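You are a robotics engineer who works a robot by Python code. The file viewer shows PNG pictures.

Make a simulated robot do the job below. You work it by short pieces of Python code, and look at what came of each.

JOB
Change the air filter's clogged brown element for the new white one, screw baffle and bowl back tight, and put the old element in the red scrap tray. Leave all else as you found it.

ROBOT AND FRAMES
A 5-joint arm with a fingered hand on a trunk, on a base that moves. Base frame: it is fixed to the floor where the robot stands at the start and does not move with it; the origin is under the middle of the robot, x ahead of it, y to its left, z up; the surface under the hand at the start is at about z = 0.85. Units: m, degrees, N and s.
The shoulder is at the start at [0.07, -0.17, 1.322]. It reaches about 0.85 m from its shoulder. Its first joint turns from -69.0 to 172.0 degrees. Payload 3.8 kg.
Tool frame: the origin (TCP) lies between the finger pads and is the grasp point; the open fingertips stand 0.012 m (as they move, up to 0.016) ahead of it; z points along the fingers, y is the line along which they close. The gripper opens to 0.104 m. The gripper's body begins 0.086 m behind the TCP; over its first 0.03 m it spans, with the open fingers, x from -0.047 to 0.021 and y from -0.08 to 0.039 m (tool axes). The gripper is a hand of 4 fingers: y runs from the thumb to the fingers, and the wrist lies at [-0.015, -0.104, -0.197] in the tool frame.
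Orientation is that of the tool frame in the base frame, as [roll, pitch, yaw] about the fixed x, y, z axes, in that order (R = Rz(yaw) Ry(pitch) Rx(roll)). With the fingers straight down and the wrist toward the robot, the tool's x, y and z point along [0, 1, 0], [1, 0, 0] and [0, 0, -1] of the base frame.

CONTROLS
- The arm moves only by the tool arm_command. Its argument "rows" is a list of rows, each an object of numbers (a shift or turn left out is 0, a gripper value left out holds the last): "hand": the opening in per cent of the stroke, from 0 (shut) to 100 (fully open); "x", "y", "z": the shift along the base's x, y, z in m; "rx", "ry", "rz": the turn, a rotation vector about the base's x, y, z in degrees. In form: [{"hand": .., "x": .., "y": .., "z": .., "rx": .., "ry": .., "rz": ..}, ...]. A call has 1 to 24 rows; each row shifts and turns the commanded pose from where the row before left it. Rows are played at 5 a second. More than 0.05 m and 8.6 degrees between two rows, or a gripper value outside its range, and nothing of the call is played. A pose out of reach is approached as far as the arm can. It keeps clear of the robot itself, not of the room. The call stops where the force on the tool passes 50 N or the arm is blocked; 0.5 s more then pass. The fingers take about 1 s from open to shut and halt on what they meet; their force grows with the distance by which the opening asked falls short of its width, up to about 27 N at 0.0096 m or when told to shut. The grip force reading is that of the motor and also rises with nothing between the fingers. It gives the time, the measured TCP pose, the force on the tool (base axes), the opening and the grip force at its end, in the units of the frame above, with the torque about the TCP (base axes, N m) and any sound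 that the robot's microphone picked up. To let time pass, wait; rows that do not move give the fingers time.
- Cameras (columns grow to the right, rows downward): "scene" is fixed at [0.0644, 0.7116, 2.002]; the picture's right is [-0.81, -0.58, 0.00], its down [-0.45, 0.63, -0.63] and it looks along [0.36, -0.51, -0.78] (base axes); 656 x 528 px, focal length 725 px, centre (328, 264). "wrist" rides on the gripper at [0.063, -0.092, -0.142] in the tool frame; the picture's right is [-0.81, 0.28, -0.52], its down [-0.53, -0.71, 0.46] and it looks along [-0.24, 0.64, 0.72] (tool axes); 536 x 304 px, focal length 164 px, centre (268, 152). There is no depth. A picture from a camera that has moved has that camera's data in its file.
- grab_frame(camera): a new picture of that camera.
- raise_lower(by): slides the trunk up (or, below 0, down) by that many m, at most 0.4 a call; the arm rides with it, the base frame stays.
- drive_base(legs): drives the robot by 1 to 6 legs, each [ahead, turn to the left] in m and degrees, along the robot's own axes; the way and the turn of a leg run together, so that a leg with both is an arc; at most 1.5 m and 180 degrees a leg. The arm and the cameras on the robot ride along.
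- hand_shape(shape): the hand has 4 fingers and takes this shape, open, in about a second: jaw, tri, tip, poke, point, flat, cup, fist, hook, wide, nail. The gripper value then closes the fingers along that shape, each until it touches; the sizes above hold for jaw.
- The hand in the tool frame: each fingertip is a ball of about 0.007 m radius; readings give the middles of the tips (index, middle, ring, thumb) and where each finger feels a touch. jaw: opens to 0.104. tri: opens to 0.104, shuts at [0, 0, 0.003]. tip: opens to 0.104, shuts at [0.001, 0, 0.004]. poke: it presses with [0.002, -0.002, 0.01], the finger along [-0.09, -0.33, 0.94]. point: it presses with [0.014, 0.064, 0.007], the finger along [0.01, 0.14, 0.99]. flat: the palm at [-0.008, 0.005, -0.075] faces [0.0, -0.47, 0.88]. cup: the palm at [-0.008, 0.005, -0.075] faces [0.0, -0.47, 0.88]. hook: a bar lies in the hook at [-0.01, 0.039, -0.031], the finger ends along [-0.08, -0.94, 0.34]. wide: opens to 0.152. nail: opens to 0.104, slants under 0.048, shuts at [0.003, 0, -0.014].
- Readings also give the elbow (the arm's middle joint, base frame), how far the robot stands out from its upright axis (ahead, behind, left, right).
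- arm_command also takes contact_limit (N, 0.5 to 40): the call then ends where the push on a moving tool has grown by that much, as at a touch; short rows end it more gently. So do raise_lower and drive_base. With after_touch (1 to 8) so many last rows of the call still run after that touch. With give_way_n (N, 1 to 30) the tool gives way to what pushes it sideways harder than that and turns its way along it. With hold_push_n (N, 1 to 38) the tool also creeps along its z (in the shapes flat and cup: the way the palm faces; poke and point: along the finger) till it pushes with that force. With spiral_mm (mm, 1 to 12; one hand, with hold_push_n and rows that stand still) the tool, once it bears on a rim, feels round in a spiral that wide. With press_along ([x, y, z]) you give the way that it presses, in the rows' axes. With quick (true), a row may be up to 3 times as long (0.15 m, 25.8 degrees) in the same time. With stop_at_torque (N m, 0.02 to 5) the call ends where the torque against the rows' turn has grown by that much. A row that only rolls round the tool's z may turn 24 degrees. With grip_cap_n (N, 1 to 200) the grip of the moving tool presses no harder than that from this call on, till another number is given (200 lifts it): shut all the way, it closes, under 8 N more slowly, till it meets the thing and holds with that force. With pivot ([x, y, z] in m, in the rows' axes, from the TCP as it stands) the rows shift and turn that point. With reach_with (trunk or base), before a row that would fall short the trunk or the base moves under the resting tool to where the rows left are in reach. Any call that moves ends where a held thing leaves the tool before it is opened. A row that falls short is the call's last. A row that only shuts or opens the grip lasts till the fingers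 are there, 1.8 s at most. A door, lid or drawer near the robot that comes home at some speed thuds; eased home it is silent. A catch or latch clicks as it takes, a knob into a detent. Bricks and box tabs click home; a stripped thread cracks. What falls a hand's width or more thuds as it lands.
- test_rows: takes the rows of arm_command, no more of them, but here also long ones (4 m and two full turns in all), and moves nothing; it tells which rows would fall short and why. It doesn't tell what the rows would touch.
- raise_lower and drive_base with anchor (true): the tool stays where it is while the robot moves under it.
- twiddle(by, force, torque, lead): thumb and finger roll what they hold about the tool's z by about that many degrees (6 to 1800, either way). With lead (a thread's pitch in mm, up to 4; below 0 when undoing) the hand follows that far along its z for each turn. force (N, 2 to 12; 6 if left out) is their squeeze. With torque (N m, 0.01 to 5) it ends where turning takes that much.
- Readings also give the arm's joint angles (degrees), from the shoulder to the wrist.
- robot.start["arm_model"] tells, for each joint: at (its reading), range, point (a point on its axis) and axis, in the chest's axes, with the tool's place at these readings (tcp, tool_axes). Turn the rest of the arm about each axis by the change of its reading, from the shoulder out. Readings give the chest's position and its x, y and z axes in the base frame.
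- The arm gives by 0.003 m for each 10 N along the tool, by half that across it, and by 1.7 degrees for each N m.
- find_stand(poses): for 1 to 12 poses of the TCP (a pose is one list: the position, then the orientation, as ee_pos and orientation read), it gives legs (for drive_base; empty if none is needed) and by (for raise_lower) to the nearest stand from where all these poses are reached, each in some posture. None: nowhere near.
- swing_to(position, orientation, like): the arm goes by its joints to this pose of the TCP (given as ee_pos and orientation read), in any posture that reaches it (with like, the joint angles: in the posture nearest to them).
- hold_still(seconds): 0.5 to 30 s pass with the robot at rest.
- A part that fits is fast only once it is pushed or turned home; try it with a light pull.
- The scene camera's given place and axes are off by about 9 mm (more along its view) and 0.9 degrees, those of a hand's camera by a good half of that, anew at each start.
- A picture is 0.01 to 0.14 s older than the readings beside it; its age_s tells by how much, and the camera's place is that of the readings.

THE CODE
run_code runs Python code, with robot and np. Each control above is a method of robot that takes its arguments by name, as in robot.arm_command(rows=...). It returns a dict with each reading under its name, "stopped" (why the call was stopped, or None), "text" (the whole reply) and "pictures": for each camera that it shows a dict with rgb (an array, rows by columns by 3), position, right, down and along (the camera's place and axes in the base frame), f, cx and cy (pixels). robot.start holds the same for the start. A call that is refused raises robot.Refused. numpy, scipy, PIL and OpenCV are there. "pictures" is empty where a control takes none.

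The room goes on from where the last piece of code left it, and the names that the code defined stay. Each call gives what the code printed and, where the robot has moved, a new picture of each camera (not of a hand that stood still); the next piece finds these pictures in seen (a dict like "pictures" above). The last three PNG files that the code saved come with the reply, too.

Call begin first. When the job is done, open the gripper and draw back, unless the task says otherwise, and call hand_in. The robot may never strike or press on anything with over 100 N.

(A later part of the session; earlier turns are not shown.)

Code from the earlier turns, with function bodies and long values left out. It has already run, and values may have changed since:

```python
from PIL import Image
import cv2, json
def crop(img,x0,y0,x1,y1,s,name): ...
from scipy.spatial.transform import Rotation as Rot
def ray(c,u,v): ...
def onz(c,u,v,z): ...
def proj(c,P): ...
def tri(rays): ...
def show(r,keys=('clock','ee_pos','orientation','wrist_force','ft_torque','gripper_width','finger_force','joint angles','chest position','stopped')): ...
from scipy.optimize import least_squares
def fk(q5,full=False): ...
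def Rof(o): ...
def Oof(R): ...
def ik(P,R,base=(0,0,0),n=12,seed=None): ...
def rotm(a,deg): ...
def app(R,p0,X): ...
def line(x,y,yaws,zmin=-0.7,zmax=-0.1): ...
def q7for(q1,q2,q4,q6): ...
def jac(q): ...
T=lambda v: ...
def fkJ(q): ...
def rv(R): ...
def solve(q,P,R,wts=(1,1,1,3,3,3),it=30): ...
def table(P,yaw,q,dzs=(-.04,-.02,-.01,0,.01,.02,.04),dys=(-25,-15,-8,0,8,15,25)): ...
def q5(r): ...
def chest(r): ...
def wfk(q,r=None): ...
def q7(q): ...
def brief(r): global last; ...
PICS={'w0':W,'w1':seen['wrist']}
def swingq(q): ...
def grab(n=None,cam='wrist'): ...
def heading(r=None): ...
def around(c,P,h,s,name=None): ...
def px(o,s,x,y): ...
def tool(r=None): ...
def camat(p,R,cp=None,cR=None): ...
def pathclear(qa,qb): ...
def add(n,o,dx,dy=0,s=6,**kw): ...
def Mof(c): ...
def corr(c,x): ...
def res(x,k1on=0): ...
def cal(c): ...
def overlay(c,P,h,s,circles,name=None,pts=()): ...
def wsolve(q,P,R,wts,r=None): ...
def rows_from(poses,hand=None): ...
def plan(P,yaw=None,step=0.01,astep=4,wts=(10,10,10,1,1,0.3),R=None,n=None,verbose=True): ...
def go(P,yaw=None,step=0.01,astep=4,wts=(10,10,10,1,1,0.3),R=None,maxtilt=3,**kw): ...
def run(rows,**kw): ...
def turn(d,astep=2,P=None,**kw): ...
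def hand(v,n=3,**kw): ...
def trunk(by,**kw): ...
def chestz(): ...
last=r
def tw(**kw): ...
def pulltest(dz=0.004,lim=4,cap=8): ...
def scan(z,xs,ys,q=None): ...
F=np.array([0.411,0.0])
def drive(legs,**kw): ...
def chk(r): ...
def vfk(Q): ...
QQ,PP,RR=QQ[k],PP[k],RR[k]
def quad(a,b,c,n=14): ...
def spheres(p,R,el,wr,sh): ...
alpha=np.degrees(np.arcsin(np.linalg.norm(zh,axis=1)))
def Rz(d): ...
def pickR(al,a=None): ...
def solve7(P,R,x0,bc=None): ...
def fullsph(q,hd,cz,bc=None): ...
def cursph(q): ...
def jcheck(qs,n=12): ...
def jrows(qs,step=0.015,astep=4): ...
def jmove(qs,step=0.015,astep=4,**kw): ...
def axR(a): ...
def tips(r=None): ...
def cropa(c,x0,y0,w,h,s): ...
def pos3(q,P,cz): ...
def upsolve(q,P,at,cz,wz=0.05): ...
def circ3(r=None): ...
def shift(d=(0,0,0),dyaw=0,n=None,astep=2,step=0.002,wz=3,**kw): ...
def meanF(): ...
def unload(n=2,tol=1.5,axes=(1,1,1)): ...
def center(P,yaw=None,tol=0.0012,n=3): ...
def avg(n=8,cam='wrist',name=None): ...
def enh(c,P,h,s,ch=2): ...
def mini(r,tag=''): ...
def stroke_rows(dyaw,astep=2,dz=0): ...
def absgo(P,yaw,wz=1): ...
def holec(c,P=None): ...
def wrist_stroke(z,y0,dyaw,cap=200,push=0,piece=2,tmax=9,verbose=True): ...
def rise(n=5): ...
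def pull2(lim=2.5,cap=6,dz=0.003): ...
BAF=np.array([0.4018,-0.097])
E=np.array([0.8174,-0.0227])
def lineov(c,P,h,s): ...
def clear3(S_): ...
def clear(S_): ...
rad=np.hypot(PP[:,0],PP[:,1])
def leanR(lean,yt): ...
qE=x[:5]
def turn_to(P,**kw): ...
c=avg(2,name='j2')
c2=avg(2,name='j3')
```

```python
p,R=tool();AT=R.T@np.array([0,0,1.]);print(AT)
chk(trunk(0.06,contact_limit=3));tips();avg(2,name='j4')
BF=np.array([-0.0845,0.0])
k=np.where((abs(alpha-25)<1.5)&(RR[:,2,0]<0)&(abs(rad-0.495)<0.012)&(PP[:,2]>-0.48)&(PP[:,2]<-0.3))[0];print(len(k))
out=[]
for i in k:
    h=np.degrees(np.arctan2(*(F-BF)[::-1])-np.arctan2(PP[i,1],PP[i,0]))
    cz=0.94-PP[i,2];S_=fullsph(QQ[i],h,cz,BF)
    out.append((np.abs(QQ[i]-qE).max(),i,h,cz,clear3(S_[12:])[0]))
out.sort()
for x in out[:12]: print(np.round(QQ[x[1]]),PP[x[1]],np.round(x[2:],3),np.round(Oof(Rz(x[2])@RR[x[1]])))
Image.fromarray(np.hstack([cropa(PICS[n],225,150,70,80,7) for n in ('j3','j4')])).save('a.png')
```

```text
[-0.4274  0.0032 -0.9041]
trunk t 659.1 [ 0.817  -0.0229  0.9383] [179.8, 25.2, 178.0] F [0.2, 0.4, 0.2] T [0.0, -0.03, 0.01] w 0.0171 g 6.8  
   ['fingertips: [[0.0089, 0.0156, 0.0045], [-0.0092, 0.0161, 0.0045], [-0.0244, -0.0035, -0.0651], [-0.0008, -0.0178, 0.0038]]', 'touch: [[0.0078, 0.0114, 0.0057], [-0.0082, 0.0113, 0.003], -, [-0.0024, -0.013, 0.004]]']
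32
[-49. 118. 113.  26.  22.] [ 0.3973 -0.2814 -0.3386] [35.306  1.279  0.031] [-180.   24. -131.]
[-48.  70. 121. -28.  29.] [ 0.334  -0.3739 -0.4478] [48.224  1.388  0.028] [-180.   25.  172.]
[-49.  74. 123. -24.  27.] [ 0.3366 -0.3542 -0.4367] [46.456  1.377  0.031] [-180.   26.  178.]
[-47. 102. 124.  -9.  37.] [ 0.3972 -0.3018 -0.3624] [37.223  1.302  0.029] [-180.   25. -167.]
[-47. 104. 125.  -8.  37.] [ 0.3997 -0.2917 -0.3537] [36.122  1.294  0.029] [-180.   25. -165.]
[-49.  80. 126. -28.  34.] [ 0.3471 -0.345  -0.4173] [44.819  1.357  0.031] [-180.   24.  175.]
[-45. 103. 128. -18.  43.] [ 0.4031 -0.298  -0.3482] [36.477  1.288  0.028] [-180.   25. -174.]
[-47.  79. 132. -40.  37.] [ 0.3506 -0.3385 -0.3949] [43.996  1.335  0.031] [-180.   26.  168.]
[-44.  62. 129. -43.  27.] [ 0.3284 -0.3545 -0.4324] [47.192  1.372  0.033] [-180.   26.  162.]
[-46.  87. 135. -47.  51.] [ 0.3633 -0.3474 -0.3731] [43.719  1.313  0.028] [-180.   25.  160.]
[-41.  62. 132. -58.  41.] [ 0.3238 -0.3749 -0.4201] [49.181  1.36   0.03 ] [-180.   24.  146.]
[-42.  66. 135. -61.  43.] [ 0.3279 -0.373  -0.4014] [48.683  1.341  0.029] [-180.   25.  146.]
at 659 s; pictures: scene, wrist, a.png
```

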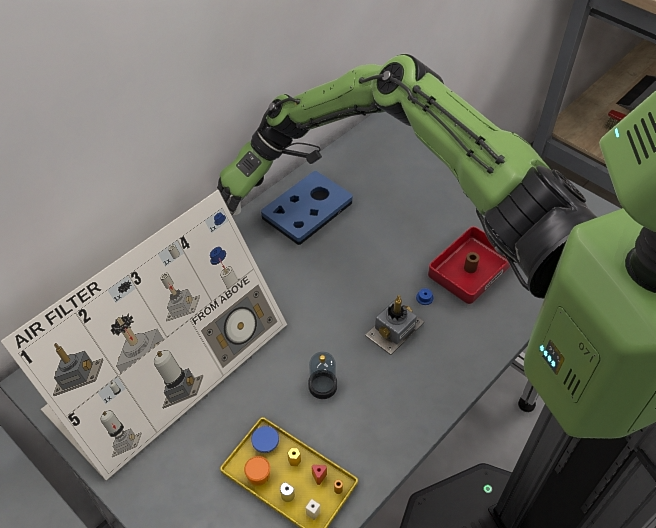

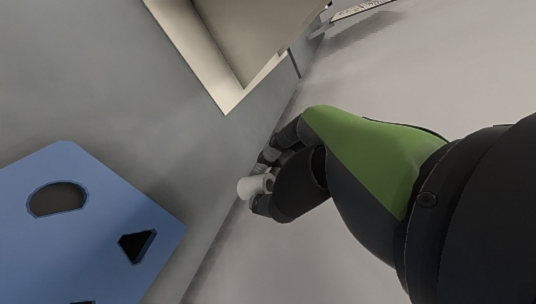

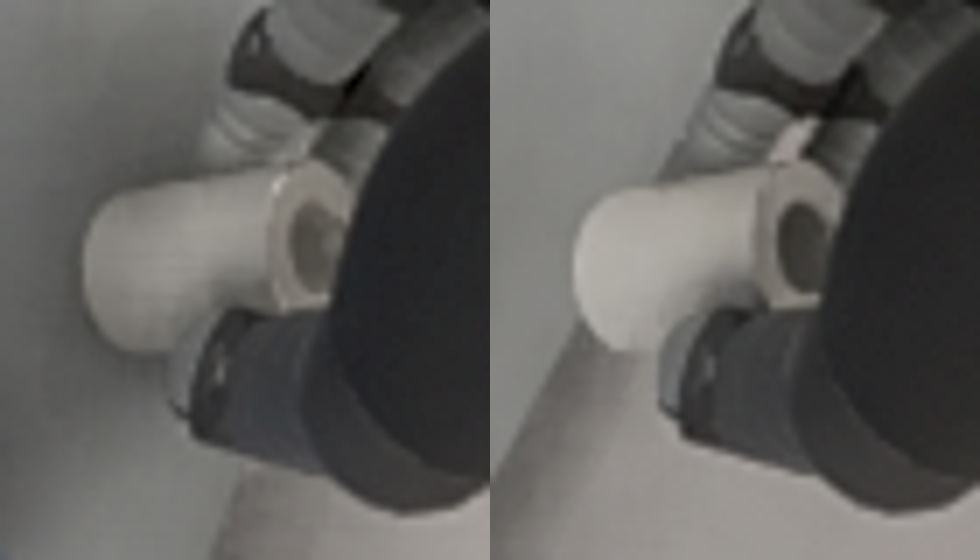

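```python
b=np.array(last['chest position'])[:2];hb=np.degrees(np.arctan2(*(b-BF)[::-1]));print(hb)
chk(drive([[0,float(hb-heading())]],contact_limit=5));tips()
b=np.array(last['chest position'])[:2]
chk(drive([[-float(np.linalg.norm(b-BF)),0]],contact_limit=8));tips()
BC=np.array(last['chest position'])[:2]
GT=np.array([0,0,0.004])
RS=leanR(25.2,75);PS=np.r_[F,0.94]-RS@GT*[1,1,0]
x,e=solve7(PS,RS,np.array([-46,66,125,-36,28,48,1.38]));print(x,e);qS=x[:5];hS=x[5];czS=x[6]
jcheck([q5(last),qS],10)
avg(2,name='j5');Image.fromarray(np.hstack([cropa(PICS[n],225,150,70,80,7) for n in ('j4','j5')])).save('a.png')
```

```text
28.501018806738667
drive t 663.9 [ 0.6621 -0.4102  0.9383] [179.9, 25.2, 147.5] F [0.3, -0.2, 0.4] T [0.01, 0.01, 0.02] w 0.0171 g 7.1  
   base [0.0325, 0.0635, 1.3193] 28.5
   ['fingertips: [[0.0089, 0.0156, 0.0045], [-0.0092, 0.0161, 0.0045], [-0.0244, -0.0035, -0.0651], [-0.0008, -0.0178, 0.0038]]', 'touch: [[0.0078, 0.0104, 0.0049], [-0.0074, 0.0107, 0.0028], -, [-0.0014, -0.0133, 0.0036]]']
drive t 667.1 [ 0.5473 -0.4716  0.938 ] [179.9, 25.1, 147.5] F [-0.6, 0.2, 0.0] T [-0.01, 0.01, 0.0] w 0.0171 g 7.1  
   base [-0.0819, 0.0027, 1.3216] 28.57
   ['fingertips: [[0.0089, 0.0156, 0.0045], [-0.0092, 0.0161, 0.0045], [-0.0244, -0.0035, -0.0651], [-0.0008, -0.0178, 0.0038]]', 'touch: [[0.0074, 0.0111, 0.0052], [-0.0079, 0.0109, 0.0028], -, [-0.0009, -0.0126, 0.0039]]']
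[-45.6683  65.6064 125.7834 -37.2829  29.0265  47.5218   1.38  ] [-0.  0. -0. -0. -0. -0.  0.]
clear [0.1   0.07  0.044 0.025 0.013 0.007 0.007 0.013 0.026 0.043] 
  z [0.94 0.91 0.88 0.86 0.85 0.84 0.84 0.85 0.86 0.88] 
  x [0.55 0.54 0.52 0.51 0.49 0.47 0.45 0.43 0.41 0.38] 
  y [-0.47 -0.44 -0.4  -0.37 -0.33 -0.29 -0.26 -0.22 -0.19 -0.16]
at 667 s; pictures: scene, wrist, a.png
```

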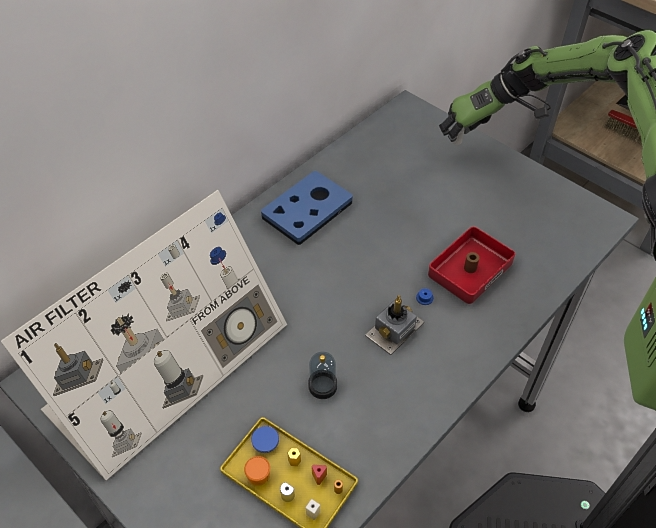

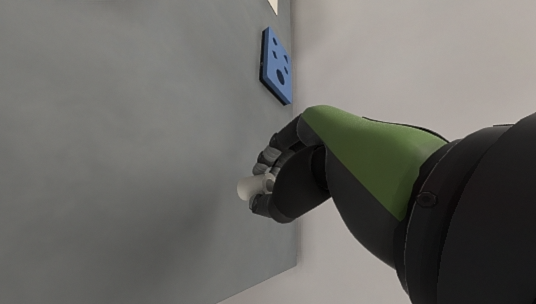

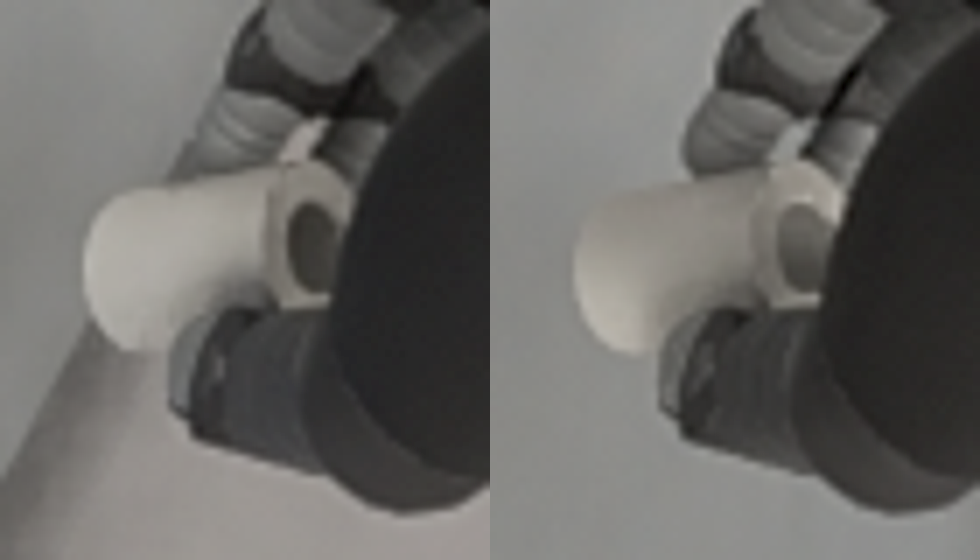

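```python
chk(trunk(1.45-chestz(),contact_limit=8))
jcheck([q5(last),qS],10)
chk(jmove([qS],step=0.02,astep=5,contact_limit=6));tips()
assert abs(q5(last)-qS).max()<2 and last['ee_pos'][2]>1.0
turn_to(PS,contact_limit=4);tips()
chk(trunk(0.992-last['ee_pos'][2],contact_limit=2))
c=avg(3,name='k0');s_=avg(3,'scene','sk0')
p,R=tool();an=R@AT;Gc=p+R@GT;print(Gc,an)
def elov(names,h=32,s=11):
    p,R=tool();Gc=p+R@GT
    cs2=[(*F,p[2]-0.028,0.0125),(*F,p[2]+0.008,0.0125),(*F,0.956,0.003),(*F,0.943,0.0055)]
    Image.fromarray(np.hstack([overlay(PICS[n],[*F,p[2]-0.025],h,s,cs2) for n in names])).save('a.png')
elov(('k0','sk0'))
```

```text
trunk t 675.6 [ 0.5482 -0.4723  1.0661] [180.0, 25.0, 147.6] F [-0.5, -0.3, 0.7] T [0.03, 0.04, -0.01] w 0.0174 g 7.0  
clear [0.216 0.197 0.171 0.152 0.139 0.133 0.133 0.139 0.12  0.104] 
  z [1.07 1.03 1.01 0.99 0.98 0.97 0.97 0.98 0.99 1.01] 
  x [0.55 0.54 0.52 0.51 0.49 0.47 0.45 0.43 0.41 0.38] 
  y [-0.47 -0.44 -0.41 -0.37 -0.33 -0.29 -0.26 -0.22 -0.19 -0.16]
 t 691.6 [ 0.3808 -0.1601  1.0063] [-179.9, 25.1, 146.1] F [-0.1, 0.2, -0.6] T [-0.01, 0.0, -0.02] w 0.0154 g 7.1  
   q [-45.7  65.4 125.7 -37.3  28.9]
   ['fingertips: [[0.0098, 0.0156, 0.0054], [-0.0092, 0.0165, 0.0041], [-0.0244, -0.0035, -0.0651], [0.0001, -0.0179, 0.0032]]', 'touch: [[0.0063, 0.0107, 0.0053], [-0.0078, 0.0114, 0.0031], -, [-0.0009, -0.0134, 0.0043]]']
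drive t 694.9 [0.4079 0.006  1.0073] [-179.9, 25.1, 165.8] F [-0.2, 0.2, -0.1] T [0.02, 0.01, 0.02] w 0.0154 g 7.1  
   base [-0.0823, 0.001, 1.4475] 48.25
   ['fingertips: [[0.0098, 0.0156, 0.0054], [-0.0092, 0.0165, 0.0041], [-0.0244, -0.0035, -0.0651], [0.0001, -0.0179, 0.0032]]', 'touch: [[0.0071, 0.0115, 0.0041], [-0.0081, 0.0114, 0.0026], -, [-0.0018, -0.0134, 0.0042]]']
trunk t 696.3 [0.4087 0.0048 0.9918] [179.9, 25.2, 165.6] F [-0.4, 0.0, -0.1] T [0.0, -0.02, 0.01] w 0.0154 g 7.1  
[0.4104 0.0044 0.9882] [0.0021 0.0011 1.    ]
at 696 s; pictures: scene, wrist, a.png
```

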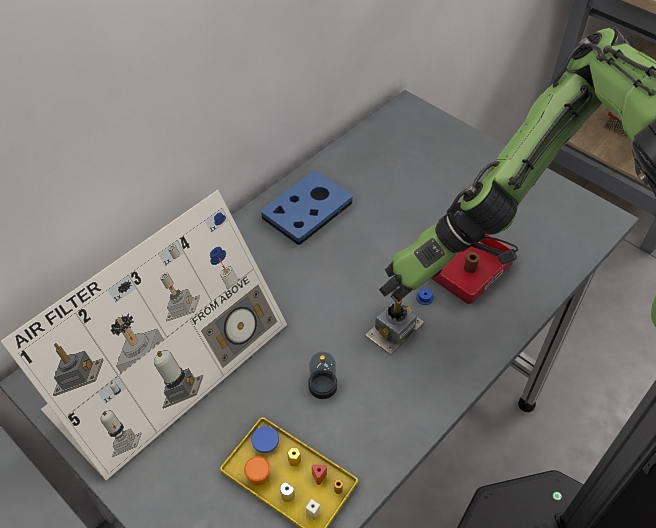

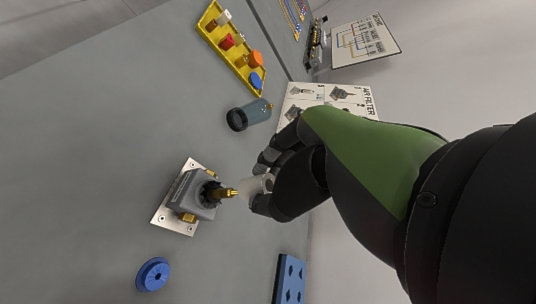

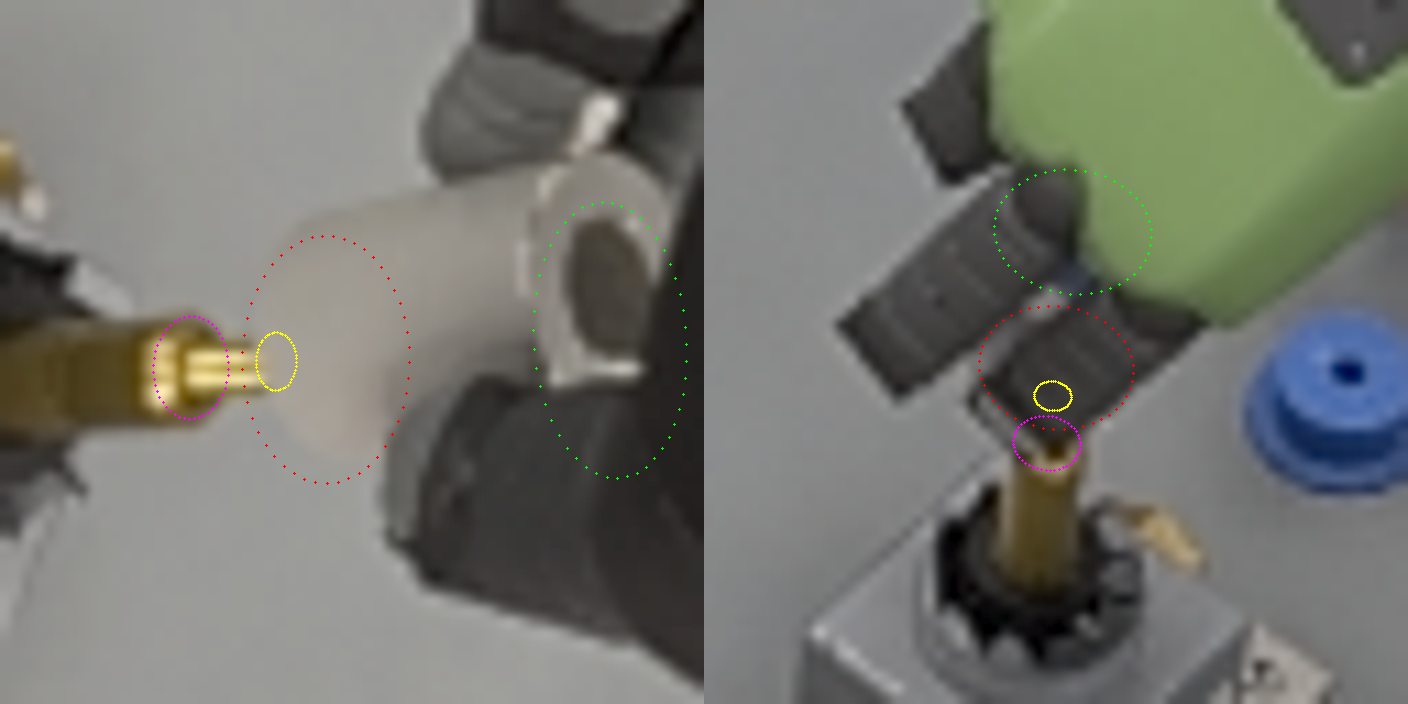

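```python
def toolcam():
    return cal(camat(np.zeros(3),np.eye(3)))
TC=toolcam()
def inhand(c,circles,x0=228,y0=162,w=56,h=50,s=12):
    a=cropa(c,x0,y0,w,h,s);cols=[(255,0,0),(0,255,0),(255,255,0),(255,0,255)]
    for j,(P,ax,rad_) in enumerate(circles):
        u=np.cross(ax,[0,1,0]);u/=np.linalg.norm(u);v=np.cross(ax,u)
        for t in np.linspace(0,2*np.pi,40,endpoint=False):
            q=(proj(TC,P+rad_*(u*np.cos(t)+v*np.sin(t)))-[x0,y0])*s;cv2.circle(a,(int(q[0]),int(q[1])),1,cols[j%4],-1)
    return a
G0=np.array([-0.0005,-0.0005,0.004])
cc=[(G0-AT*0.0243,AT,0.0125),(G0+AT*0.0117,AT,0.0125),(G0+AT*0.0117,AT,0.006)]
Image.fromarray(np.vstack([np.hstack([inhand(PICS[n],cc) for n in ns]) for ns in (('j3','j4'),('j5','k0'))])).save('a.png')
```

```text
at 696 s; pictures: a.png
```

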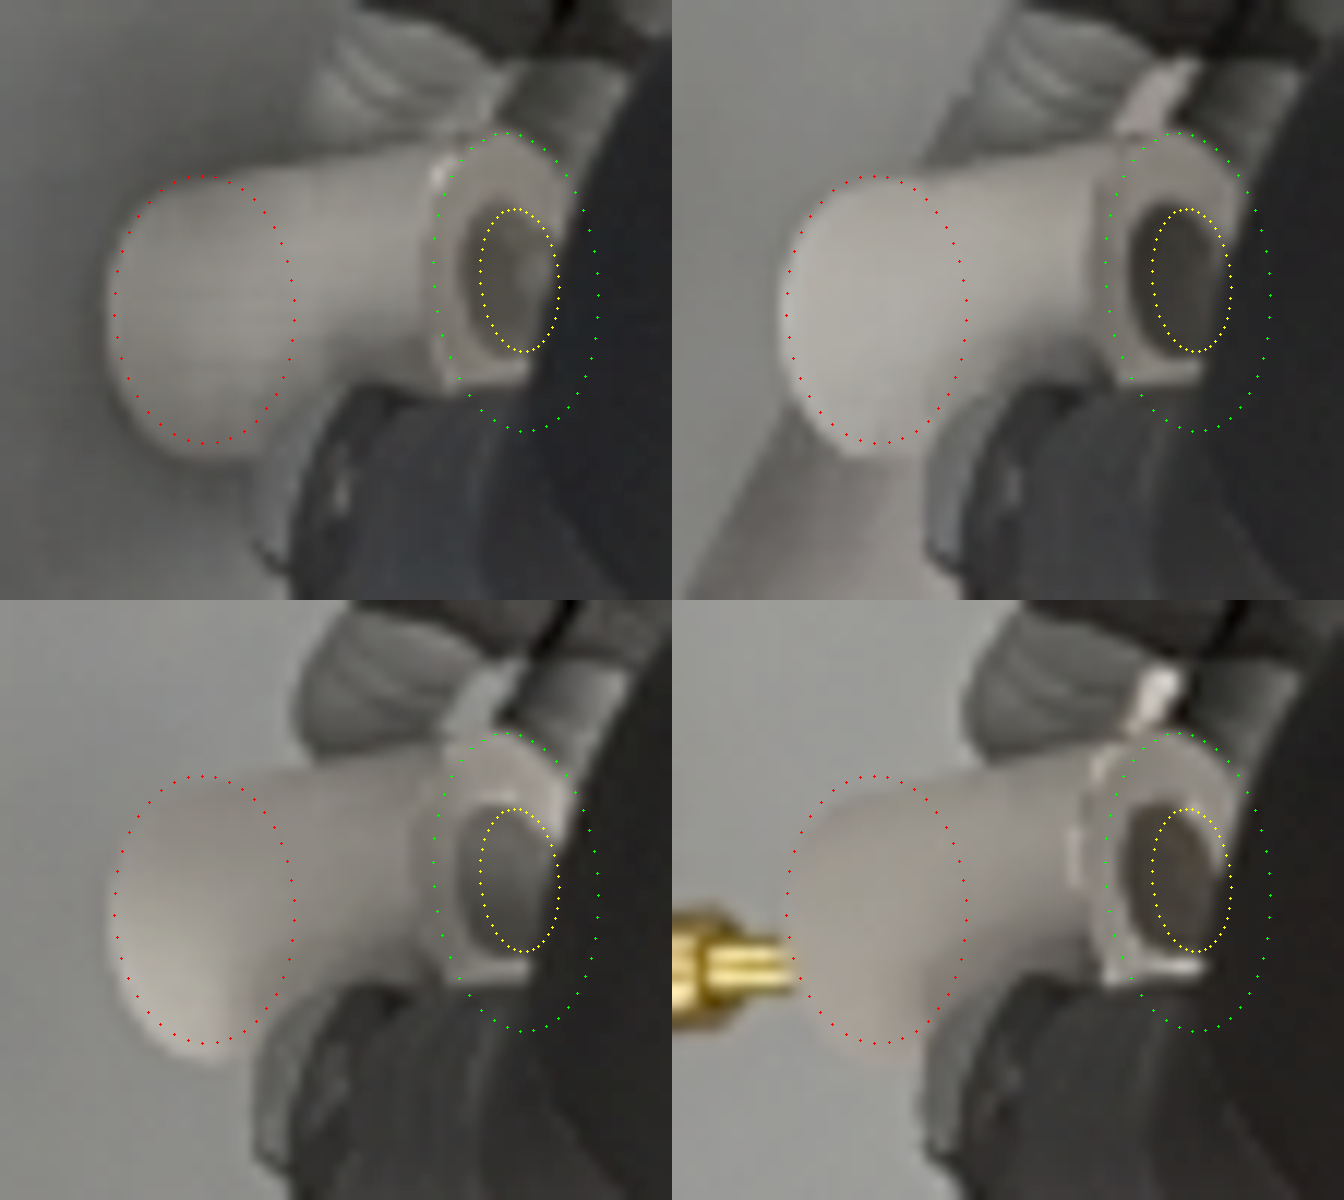

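```python
def fit_el(top,bot,G0,fixax=None):
    top=np.array([228,162])+np.array(top)/12;bot=np.array([228,162])+np.array(bot)/12
    def parts(x):
        ax=Rot.from_rotvec(x[:3]).apply(AT);g=G0+x[3:6];return g+ax*0.0117,g-ax*0.0243,ax
    def f(x):
        t,b,ax=parts(x)
        return np.r_[(proj(TC,t)-top)/0.25,(proj(TC,b)-bot)/0.35,x[:3]/(0.003 if fixax else 0.1),x[3:6]/(0.001 if fixax else 0.0004)]
    s=least_squares(f,np.zeros(6),x_scale=0.001);print(s.fun[:4]);return parts(s.x),G0+s.x[3:6]
(t0,b0,ax0),G1=fit_el((500,280),(199,318.5),G0,True);print(G1,ax0)
(t1,b1,ax1),G2=fit_el((494,277),(205,328),G1);print(G2,ax1,'tilt',np.degrees(np.arccos(ax1@ax0)))
p,R=tool();print('bottom',p+R@b1,'axis',R@ax1)
def holdsolve(Pb,b_t,ax_t,wz=0.05):
    c,Rc=chest(last);qi=q5(last);pm,Rm=wfk(qi);p,R=tool();off=p-pm
    def f(x):
        pp,RR_=wfk(x);e=(pp+off+RR_@b_t-Pb)*1000;a=RR_@ax_t
        return np.r_[e[0],e[1],e[2]*wz,np.degrees(a[:2])*1,(x-qi)*0.03]
    s=least_squares(f,qi);print('   hs',np.round(s.fun[:5],2),np.round(s.x-qi,1),'dz',round(s.fun[2]/wz,1));return s.x
qn=holdsolve(np.r_[F,0.966],b1,ax1,0.2)
```

```text
[ 1.0738  1.0286 -1.0812 -1.7546]
[ 0.0004 -0.001   0.0052] [-0.4262  0.004  -0.9046]
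[ 0.2907 -0.1124  0.03   -0.1608]
[ 0.0005 -0.0011  0.0053] [-0.3453  0.016  -0.9384] tilt 5.068141355745245
bottom [0.4121 0.0024 0.9626] axis [-0.0808  0.0356  0.9961]
   hs [-0.    0.   -0.02 -0.04 -0.01] [-1.3  4.5  0.3 -1.2 12.7] dz -0.1
at 696 s; pictures: none, as the robot has not moved
```

```python
chk(jmove([qn],step=0.003,astep=2,contact_limit=3))
def elcheck(name):
    c=avg(3,name=name);s_=avg(2,'scene');p,R=tool();B=p+R@b1;print('bottom',B,'axis',R@ax1)
    cs2=[(*F,B[2],0.0127),(*F,B[2]+0.036,0.0062),(*F,0.956,0.003),(*F,0.942,0.0055),(*F,0.912,0.0055)]
    Image.fromarray(np.hstack([overlay(c,[*F,B[2]],32,11,cs2),overlay(s_,[*F,B[2]],32,11,cs2)])).save('a.png')
elcheck('k1')
```

```text
t 697.8 [0.4102 0.0007 0.9945] [179.4, 20.1, 158.5] F [-0.1, 0.3, -0.5] T [-0.03, 0.01, 0.0] w 0.0153 g 7.4  
   q [-47.3  70.6 126.2 -38.8  42.4]
bottom [ 0.4109 -0.0009  0.965 ] axis [0.0039 0.0051 1.    ]
at 698 s; pictures: scene, wrist, a.png
```

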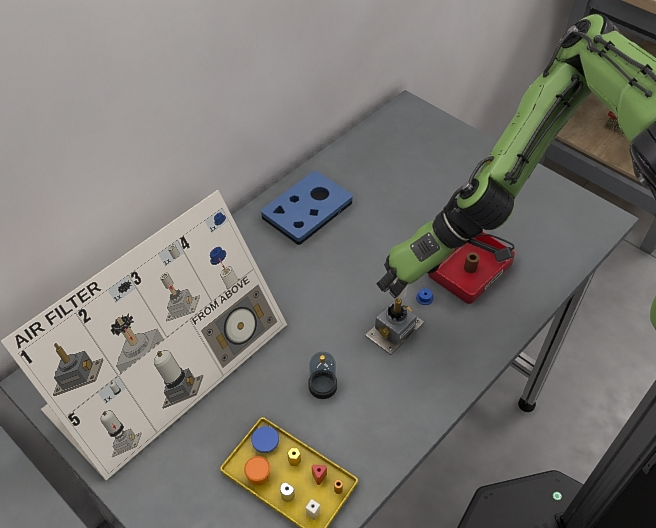

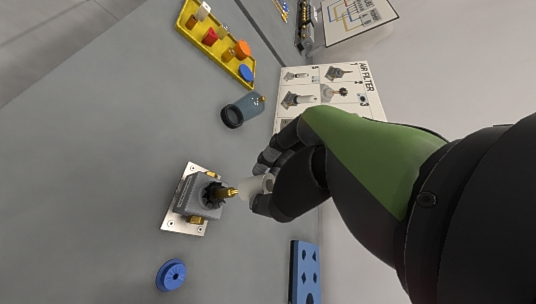

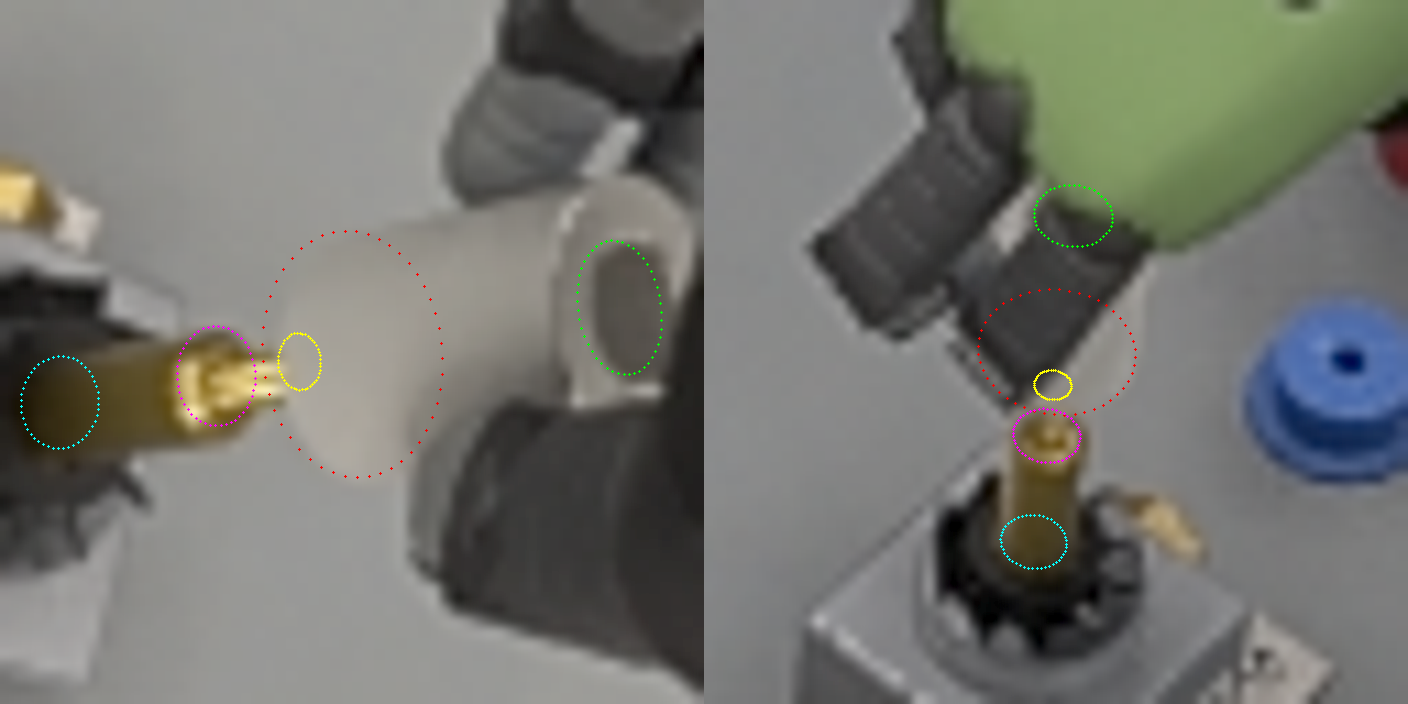

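```python
r=trunk(-0.056,contact_limit=1.8);meanF();tips()
elcheck('k2')
```

```text
trunk t 701.9 [0.4097 0.0014 0.9408] [179.3, 20.1, 158.4] F [0.8, -0.3, 0.7] T [-0.01, 0.0, -0.03] w 0.0155 g 6.9 the force on the tool changed by as much as was asked; the commanded pose is now the measured one 
hold t 702.5 [0.4098 0.0015 0.9408] [179.3, 20.1, 158.4] F [0.23, -0.18, 1.14] T [-0.01, -0.01, -0.01] w 0.0155 g 7.4  
   ['fingertips: [[0.0098, 0.0156, 0.0054], [-0.0092, 0.0165, 0.0041], [-0.0244, -0.0035, -0.0651], [0.0009, -0.0182, 0.0027]]', 'touch: [[0.0071, 0.0101, 0.0045], [-0.007, 0.0114, 0.0034], -, [-0.0011, -0.0128, 0.0042]]']
bottom [ 0.4106 -0.0001  0.9113] axis [0.0033 0.0036 1.    ]
at 702 s; pictures: scene, wrist, a.png
```

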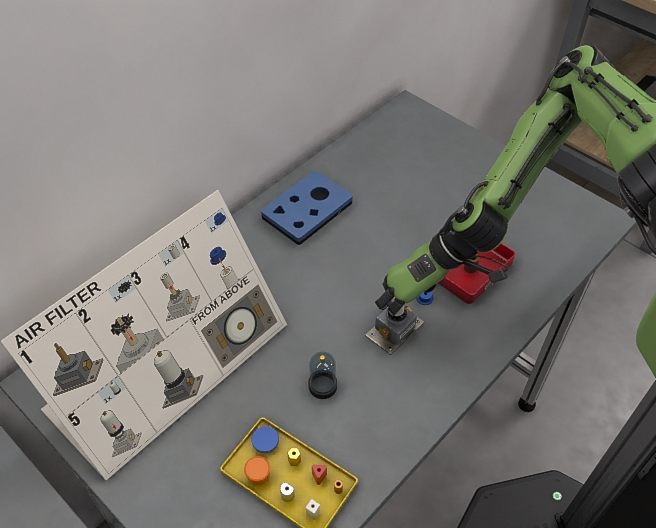

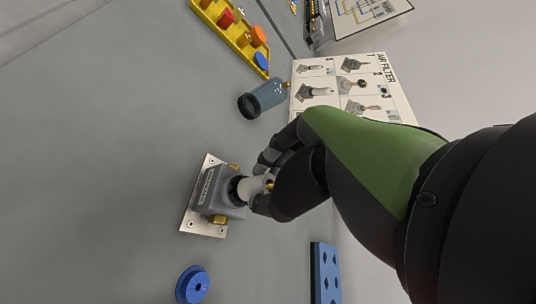

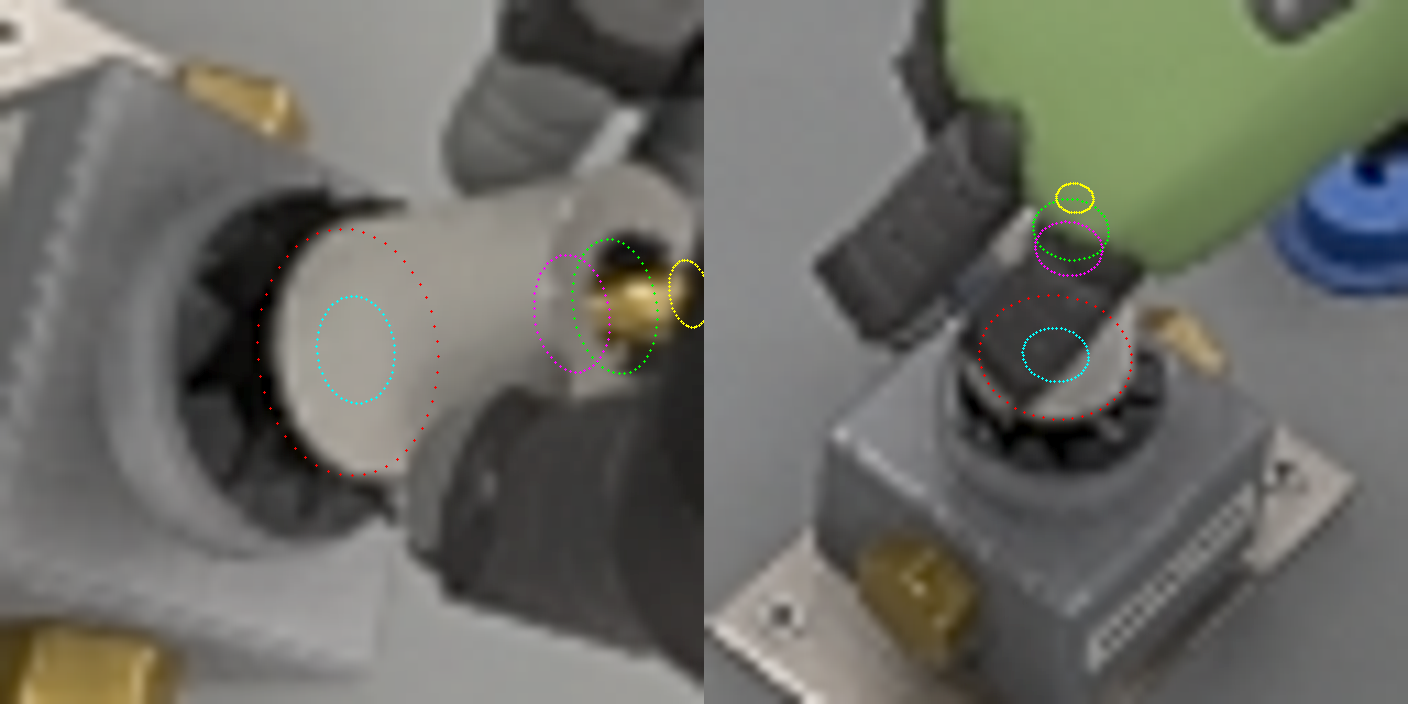

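```python
hand(0,3,grip_cap_n=3);hand(28,3);hand(38,3)
chk(trunk(0.04,contact_limit=2))
chk(trunk(1.485-chestz()))
qmid=np.array([-45.5,59.5,121,-53.5,85.])
jcheck([q5(last),qmid],8)
chk(jmove([qmid],step=0.015,astep=5,contact_limit=5))
turn_to(BAF)
c=avg(3,name='m0');s_=avg(5,'scene','sm0')
cs2=[(*F,0.9475,0.0127),(*F,0.9115,0.0127)]
Image.fromarray(np.vstack([np.hstack([overlay(PICS[n],[*F,0.93],28,10,cs2) for n in ns]) for ns in (('g1','m0'),('sg1','sm0'))])).save('a.png')
```

```text
hand t 703.4 [0.4098 0.0016 0.9408] [179.3, 20.1, 158.4] F [-0.12, -0.27, 1.19] T [-0.04, -0.02, 0.03] w 0.0161 g 3.6  
hand t 705.0 [0.4099 0.0014 0.9405] [179.3, 20.1, 158.4] F [0.07, -0.13, 0.12] T [0.0, 0.01, 0.01] w 0.0272 g 0.0  
hand t 706.2 [0.41   0.0014 0.9405] [179.3, 20.1, 158.4] F [-0.02, 0.25, -0.19] T [-0.01, -0.02, 0.01] w 0.0362 g 0.1  
trunk t 709.3 [0.4114 0.0016 0.9807] [179.3, 20.1, 158.4] F [0.6, 0.6, 0.4] T [0.03, -0.01, -0.05] w 0.0362 g 0.0  
trunk t 710.6 [0.4099 0.0005 1.047 ] [179.2, 20.1, 158.5] F [0.2, -0.4, 0.6] T [0.01, 0.0, -0.03] w 0.0362 g 0.1  
clear [0.072 0.065 0.06  0.054 0.049 0.044 0.042 0.042] 
  z [1.05 1.04 1.04 1.03 1.02 1.02 1.01 1.01] 
  x [0.41 0.41 0.41 0.41 0.41 0.41 0.41 0.41] 
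  y [ 0.   -0.01 -0.01 -0.02 -0.03 -0.04 -0.04 -0.05]
 t 713.8 [ 0.4107 -0.0496  1.0068] [179.6, -0.4, 105.0] F [-0.3, 1.0, -0.7] T [0.0, 0.0, 0.01] w 0.0362 g 0.1  
   q [-45.3  59.3 121.  -53.5  84.9]
drive t 714.9 [ 0.4021 -0.0964  1.0068] [179.7, -0.2, 99.6] F [-0.1, -0.4, 0.2] T [0.03, -0.02, 0.01] w 0.0362 g 0.1  
   base [-0.0809, 0.0042, 1.4866] 42.67
at 715 s; pictures: scene, wrist, a.png
```

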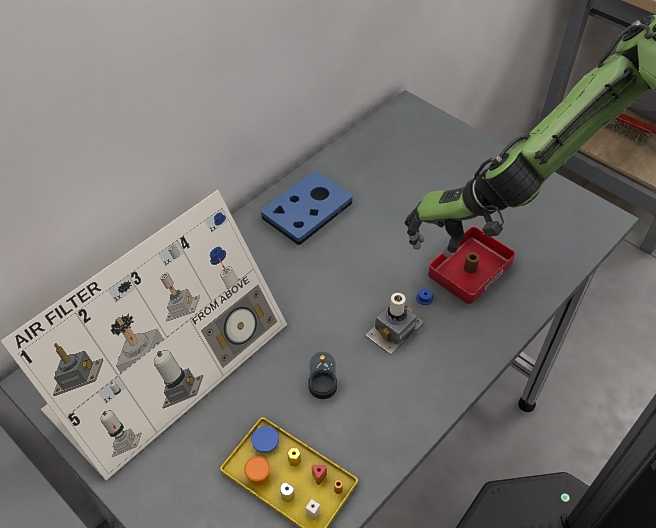

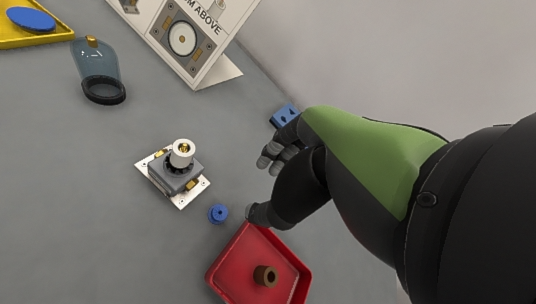

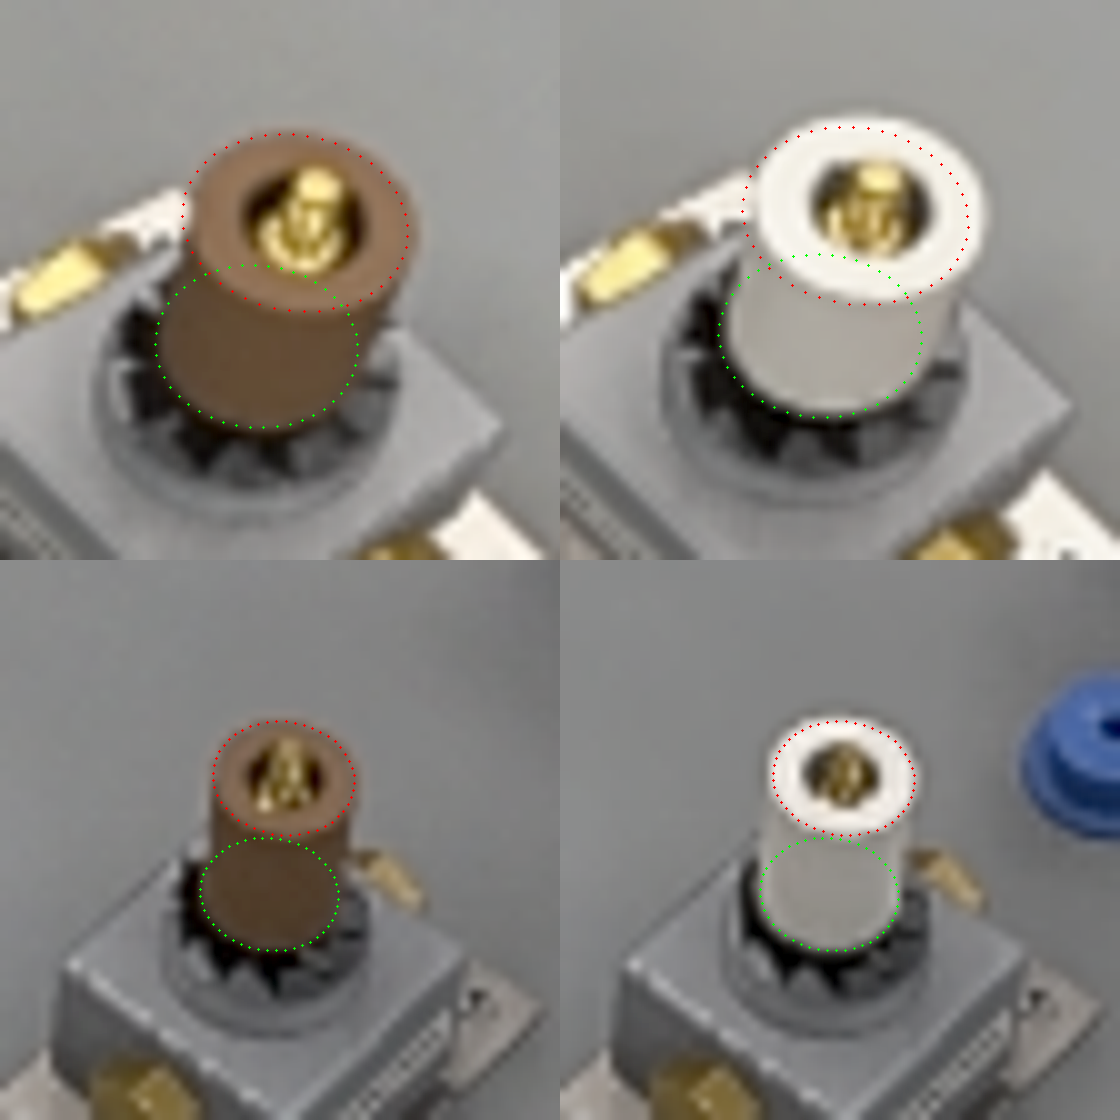

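```python
absgo([*BAF,1.005],99.7)
chk(trunk(0.895-last['ee_pos'][2],contact_limit=3))
c=avg(2,name='m1')
chk(trunk(0.8665-last['ee_pos'][2],contact_limit=2))
hand(0,4,grip_cap_n=3);tips();circ3()
hand(0,3,grip_cap_n=7);tips();circ3()
ZG=last['ee_pos'][2]
chk(trunk(0.02,contact_limit=3));c2=avg(2,name='m2')
cs2=[(*BAF,0.85,0.0165),(*BAF,0.8655,0.012)]
Image.fromarray(np.hstack([overlay(c,[*BAF,0.86],28,12,cs2),cropa(c2,228,160,56,56,12)])).save('a.png')
```

```text
abs t 715.6 [ 0.4008 -0.0972  1.0055] [179.8, -0.3, 99.6] F [0.4, -0.8, -0.2] T [-0.02, 0.0, 0.03] w 0.0362 g 0.1  
trunk t 723.0 [ 0.4015 -0.0966  0.896 ] [179.8, -0.3, 99.6] F [0.2, -0.3, -0.8] T [-0.03, 0.0, -0.01] w 0.0362 g 0.0  
trunk t 725.4 [ 0.4015 -0.0963  0.8635] [179.8, -0.3, 99.6] F [0.0, 0.4, 0.1] T [0.0, 0.04, -0.01] w 0.0362 g 0.1  
hand t 727.0 [ 0.4014 -0.0964  0.865 ] [179.9, -0.2, 99.6] F [-0.19, 0.04, 0.15] T [0.0, 0.0, 0.01] w 0.0172 g 2.7  
   ['fingertips: [[0.009, 0.0155, 0.0039], [-0.0084, 0.0162, 0.0034], [-0.0254, -0.0065, -0.0607], [-0.0002, -0.0175, 0.002]]', 'touch: [[0.0062, 0.0123, 0.0043], [-0.0056, 0.0117, 0.0039], -, [0.0, -0.012, 0.003]]']
   centre tool [-0.0003  0.0003  0.0031] world [ 0.4018 -0.0967  0.8619] r 0.0108
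hand t 727.7 [ 0.4015 -0.0963  0.8651] [179.8, -0.2, 99.6] F [-0.05, -0.01, 0.03] T [0.0, 0.03, 0.02] w 0.0161 g 5.4  
   ['fingertips: [[0.0094, 0.0159, 0.0045], [-0.0084, 0.0162, 0.0034], [-0.0253, -0.0046, -0.0632], [-0.0002, -0.0175, 0.002]]', 'touch: [[0.0065, 0.0114, 0.0051], [-0.0048, 0.0109, 0.0045], -, [-0.0001, -0.0126, 0.0025]]']
   centre tool [0.0002 0.0005 0.0033] world [ 0.4019 -0.096   0.8618] r 0.011
trunk t 729.5 [ 0.4016 -0.0972  0.8842] [179.8, -0.2, 99.6] F [-0.3, -0.4, 0.1] T [-0.03, -0.01, 0.01] w 0.0158 g 4.7
at 729 s; pictures: scene, wrist, a.png
```

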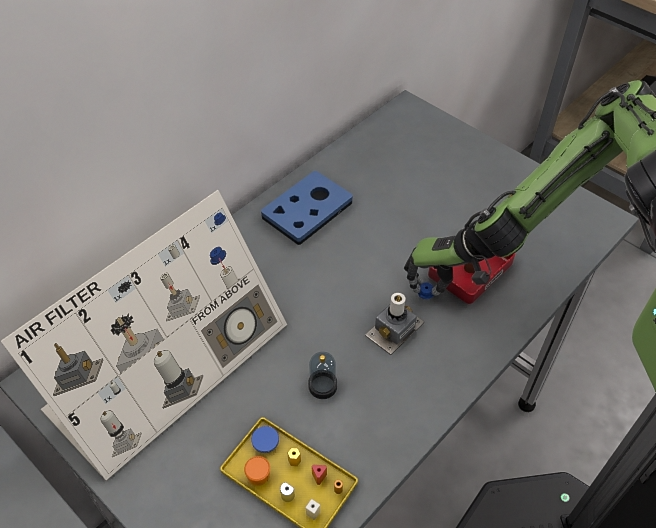

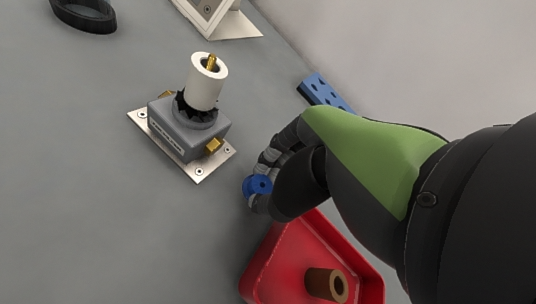

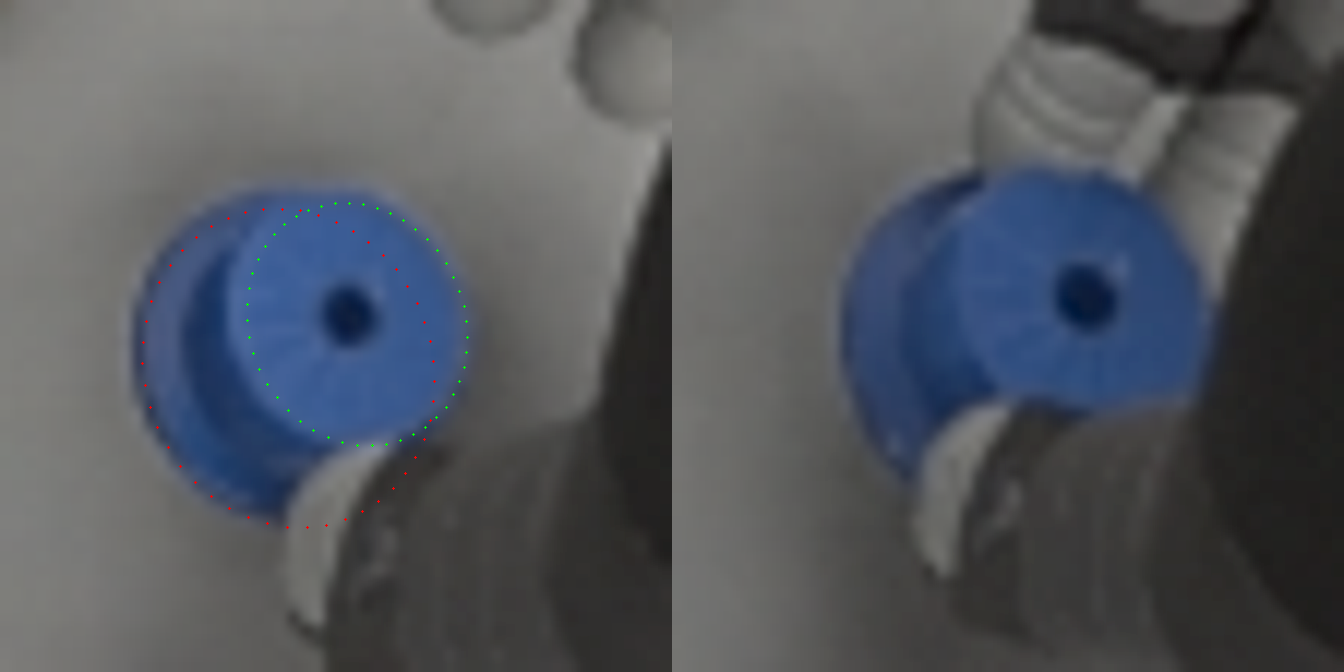

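```python
chk(trunk(1.485-chestz(),contact_limit=5));tips()
turn_to(F,contact_limit=5);tips()
absgo([*F,0.992],111)
chk(trunk(0.976-last['ee_pos'][2],contact_limit=2))
def holew(c,P):
    u,v=proj(cal(c),P);a=np.asarray(c['rgb'],float)[...,2];x0,y0=int(u)-7,int(v)-7
    b=a[y0:y0+15,x0:x0+15];yy,xx=np.mgrid[y0:y0+15,x0:x0+15]+0.5
    k=cv2.blur(b,(3,3));m0=np.hypot(xx-u,yy-v)<4;i=np.argmin(np.where(m0,k,999));u,v=xx.ravel()[i],yy.ravel()[i]
    m=np.hypot(xx-u,yy-v)<4.8;bg=np.median(b[(np.hypot(xx-u,yy-v)>4)&(np.hypot(xx-u,yy-v)<6)]);w=np.clip(bg*0.9-b,0,None)*m
    return np.array([(w*xx).sum(),(w*yy).sum()])/w.sum()
def screwfix(c):
    # refine the wrist camera's pose on the plate's screws
    c=cal(c);Pn=np.array([[0.4381,0.0379,0.8564],[0.3944,0.044,0.8562],[0.3833,-0.0376,0.8556]]);g=np.asarray(c['rgb'],float).mean(2);obs=[]
    for P in Pn:
        u,v=proj(c,P);x0,y0=int(u)-4,int(v)-4;b=g[y0:y0+9,x0:x0+9];yy,xx=np.mgrid[y0:y0+9,x0:x0+9]+0.5
        i=np.argmin(np.where(np.hypot(xx-u,yy-v)<2.5,b,999));m=np.hypot(xx-xx.ravel()[i],yy-yy.ravel()[i])<1.6
        w=np.clip(np.percentile(b,70)-b,0,None)**2*m;obs.append([(w*xx).sum()/w.sum(),(w*yy).sum()/w.sum()])
    f=lambda x:np.r_[np.ravel([proj(corr(c,x),P)-o for P,o in zip(Pn,obs)])/0.2,x[:3]/0.001,x[3:]/0.002]
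    s=least_squares(f,np.zeros(6),x_scale=0.001);return corr(c,s.x),np.round(s.fun[:6]*0.2,2)
def baffle_pos(c,s_,z):
    cw,e=screwfix(c);hw=holew(c,[*F,z]);hs=holec(s_,[*F,z]);X,r_=tri([ray(cw,*hw),ray(cal(s_),*hs)]);print('   ',hw,hs,X,np.round(r_[0]*1000,2),e);return X
for a,b_ in (('f1','sf1'),('f2','sf2'),('f4','sf4'),('e1','se1')): baffle_pos(PICS[a],PICS[b_],0.963)
c=avg(4,name='n0');s_=avg(6,'scene','sn0');X=baffle_pos(c,s_,last['ee_pos'][2]+0.0005)
Image.fromarray(np.hstack([overlay(x,[*F,0.96],28,12,[(*F,X[2],0.012),(*F,X[2]-0.0155,0.0165)]) for x in (c,s_)])).save('a.png')
```

```text
trunk t 737.5 [ 0.4032 -0.0978  1.0038] [179.8, -0.2, 99.6] F [-0.4, -0.3, 0.0] T [0.06, 0.01, -0.01] w 0.0155 g 4.8  
   ['fingertips: [[0.0094, 0.0159, 0.0045], [-0.0084, 0.0162, 0.0034], [-0.0248, -0.0049, -0.0638], [-0.0013, -0.0175, 0.0035]]', 'touch: [[0.0053, 0.0131, 0.005], [-0.0051, 0.0111, 0.0037], -, [-0.001, -0.0117, 0.0035]]']
drive t 739.5 [ 0.411  -0.0023  1.0034] [179.7, -0.3, 110.6] F [0.3, -0.2, -0.3] T [0.02, 0.04, 0.01] w 0.0155 g 4.7  
   base [-0.0815, 0.0017, 1.4856] 53.78
   ['fingertips: [[0.0094, 0.0159, 0.0045], [-0.0084, 0.0162, 0.0034], [-0.0248, -0.0049, -0.0638], [-0.0013, -0.0175, 0.0035]]', 'touch: [[0.0056, 0.0114, 0.0046], [-0.0052, 0.0115, 0.0038], -, [-0.0016, -0.0123, 0.0037]]']
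abs t 740.2 [ 0.4117 -0.0005  0.9926] [179.7, -0.3, 110.5] F [-0.4, -0.8, 0.0] T [0.03, 0.01, 0.03] w 0.0155 g 4.5  
trunk t 742.1 [ 0.4107 -0.0017  0.9754] [179.7, 0.2, 111.1] F [-0.3, -0.1, -0.7] T [0.02, 0.01, 0.01] w 0.0155 g 5.2  
    [262.2424 185.6287] [399.2673 293.7964] [0.4104 0.     0.9632] 0.01 [ 0.04 -0.16 -0.17  0.13  0.09 -0.04]
    [262.9879 184.9619] [399.2946 293.794 ] [0.4103 0.0003 0.9637] 0.04 [-0.01 -0.21  0.01  0.01 -0.04  0.13]
    [263.7888 184.6943] [399.3072 293.7573] [0.4103 0.0003 0.9639] 0.08 [ 0.08 -0.18 -0.09 -0.02  0.03  0.12]
    [247.9157 194.4018] [399.2398 293.8294] [ 0.4105 -0.      0.9631] 0.06 [-0.    0.03  0.07  0.07 -0.08 -0.12]
    [262.8074 185.1677] [399.7314 289.8175] [ 0.4107 -0.0004  0.9746] 0.09 [-0.03 -0.15 -0.11 -0.02  0.13  0.07]
at 742 s; pictures: scene, wrist, a.png
```

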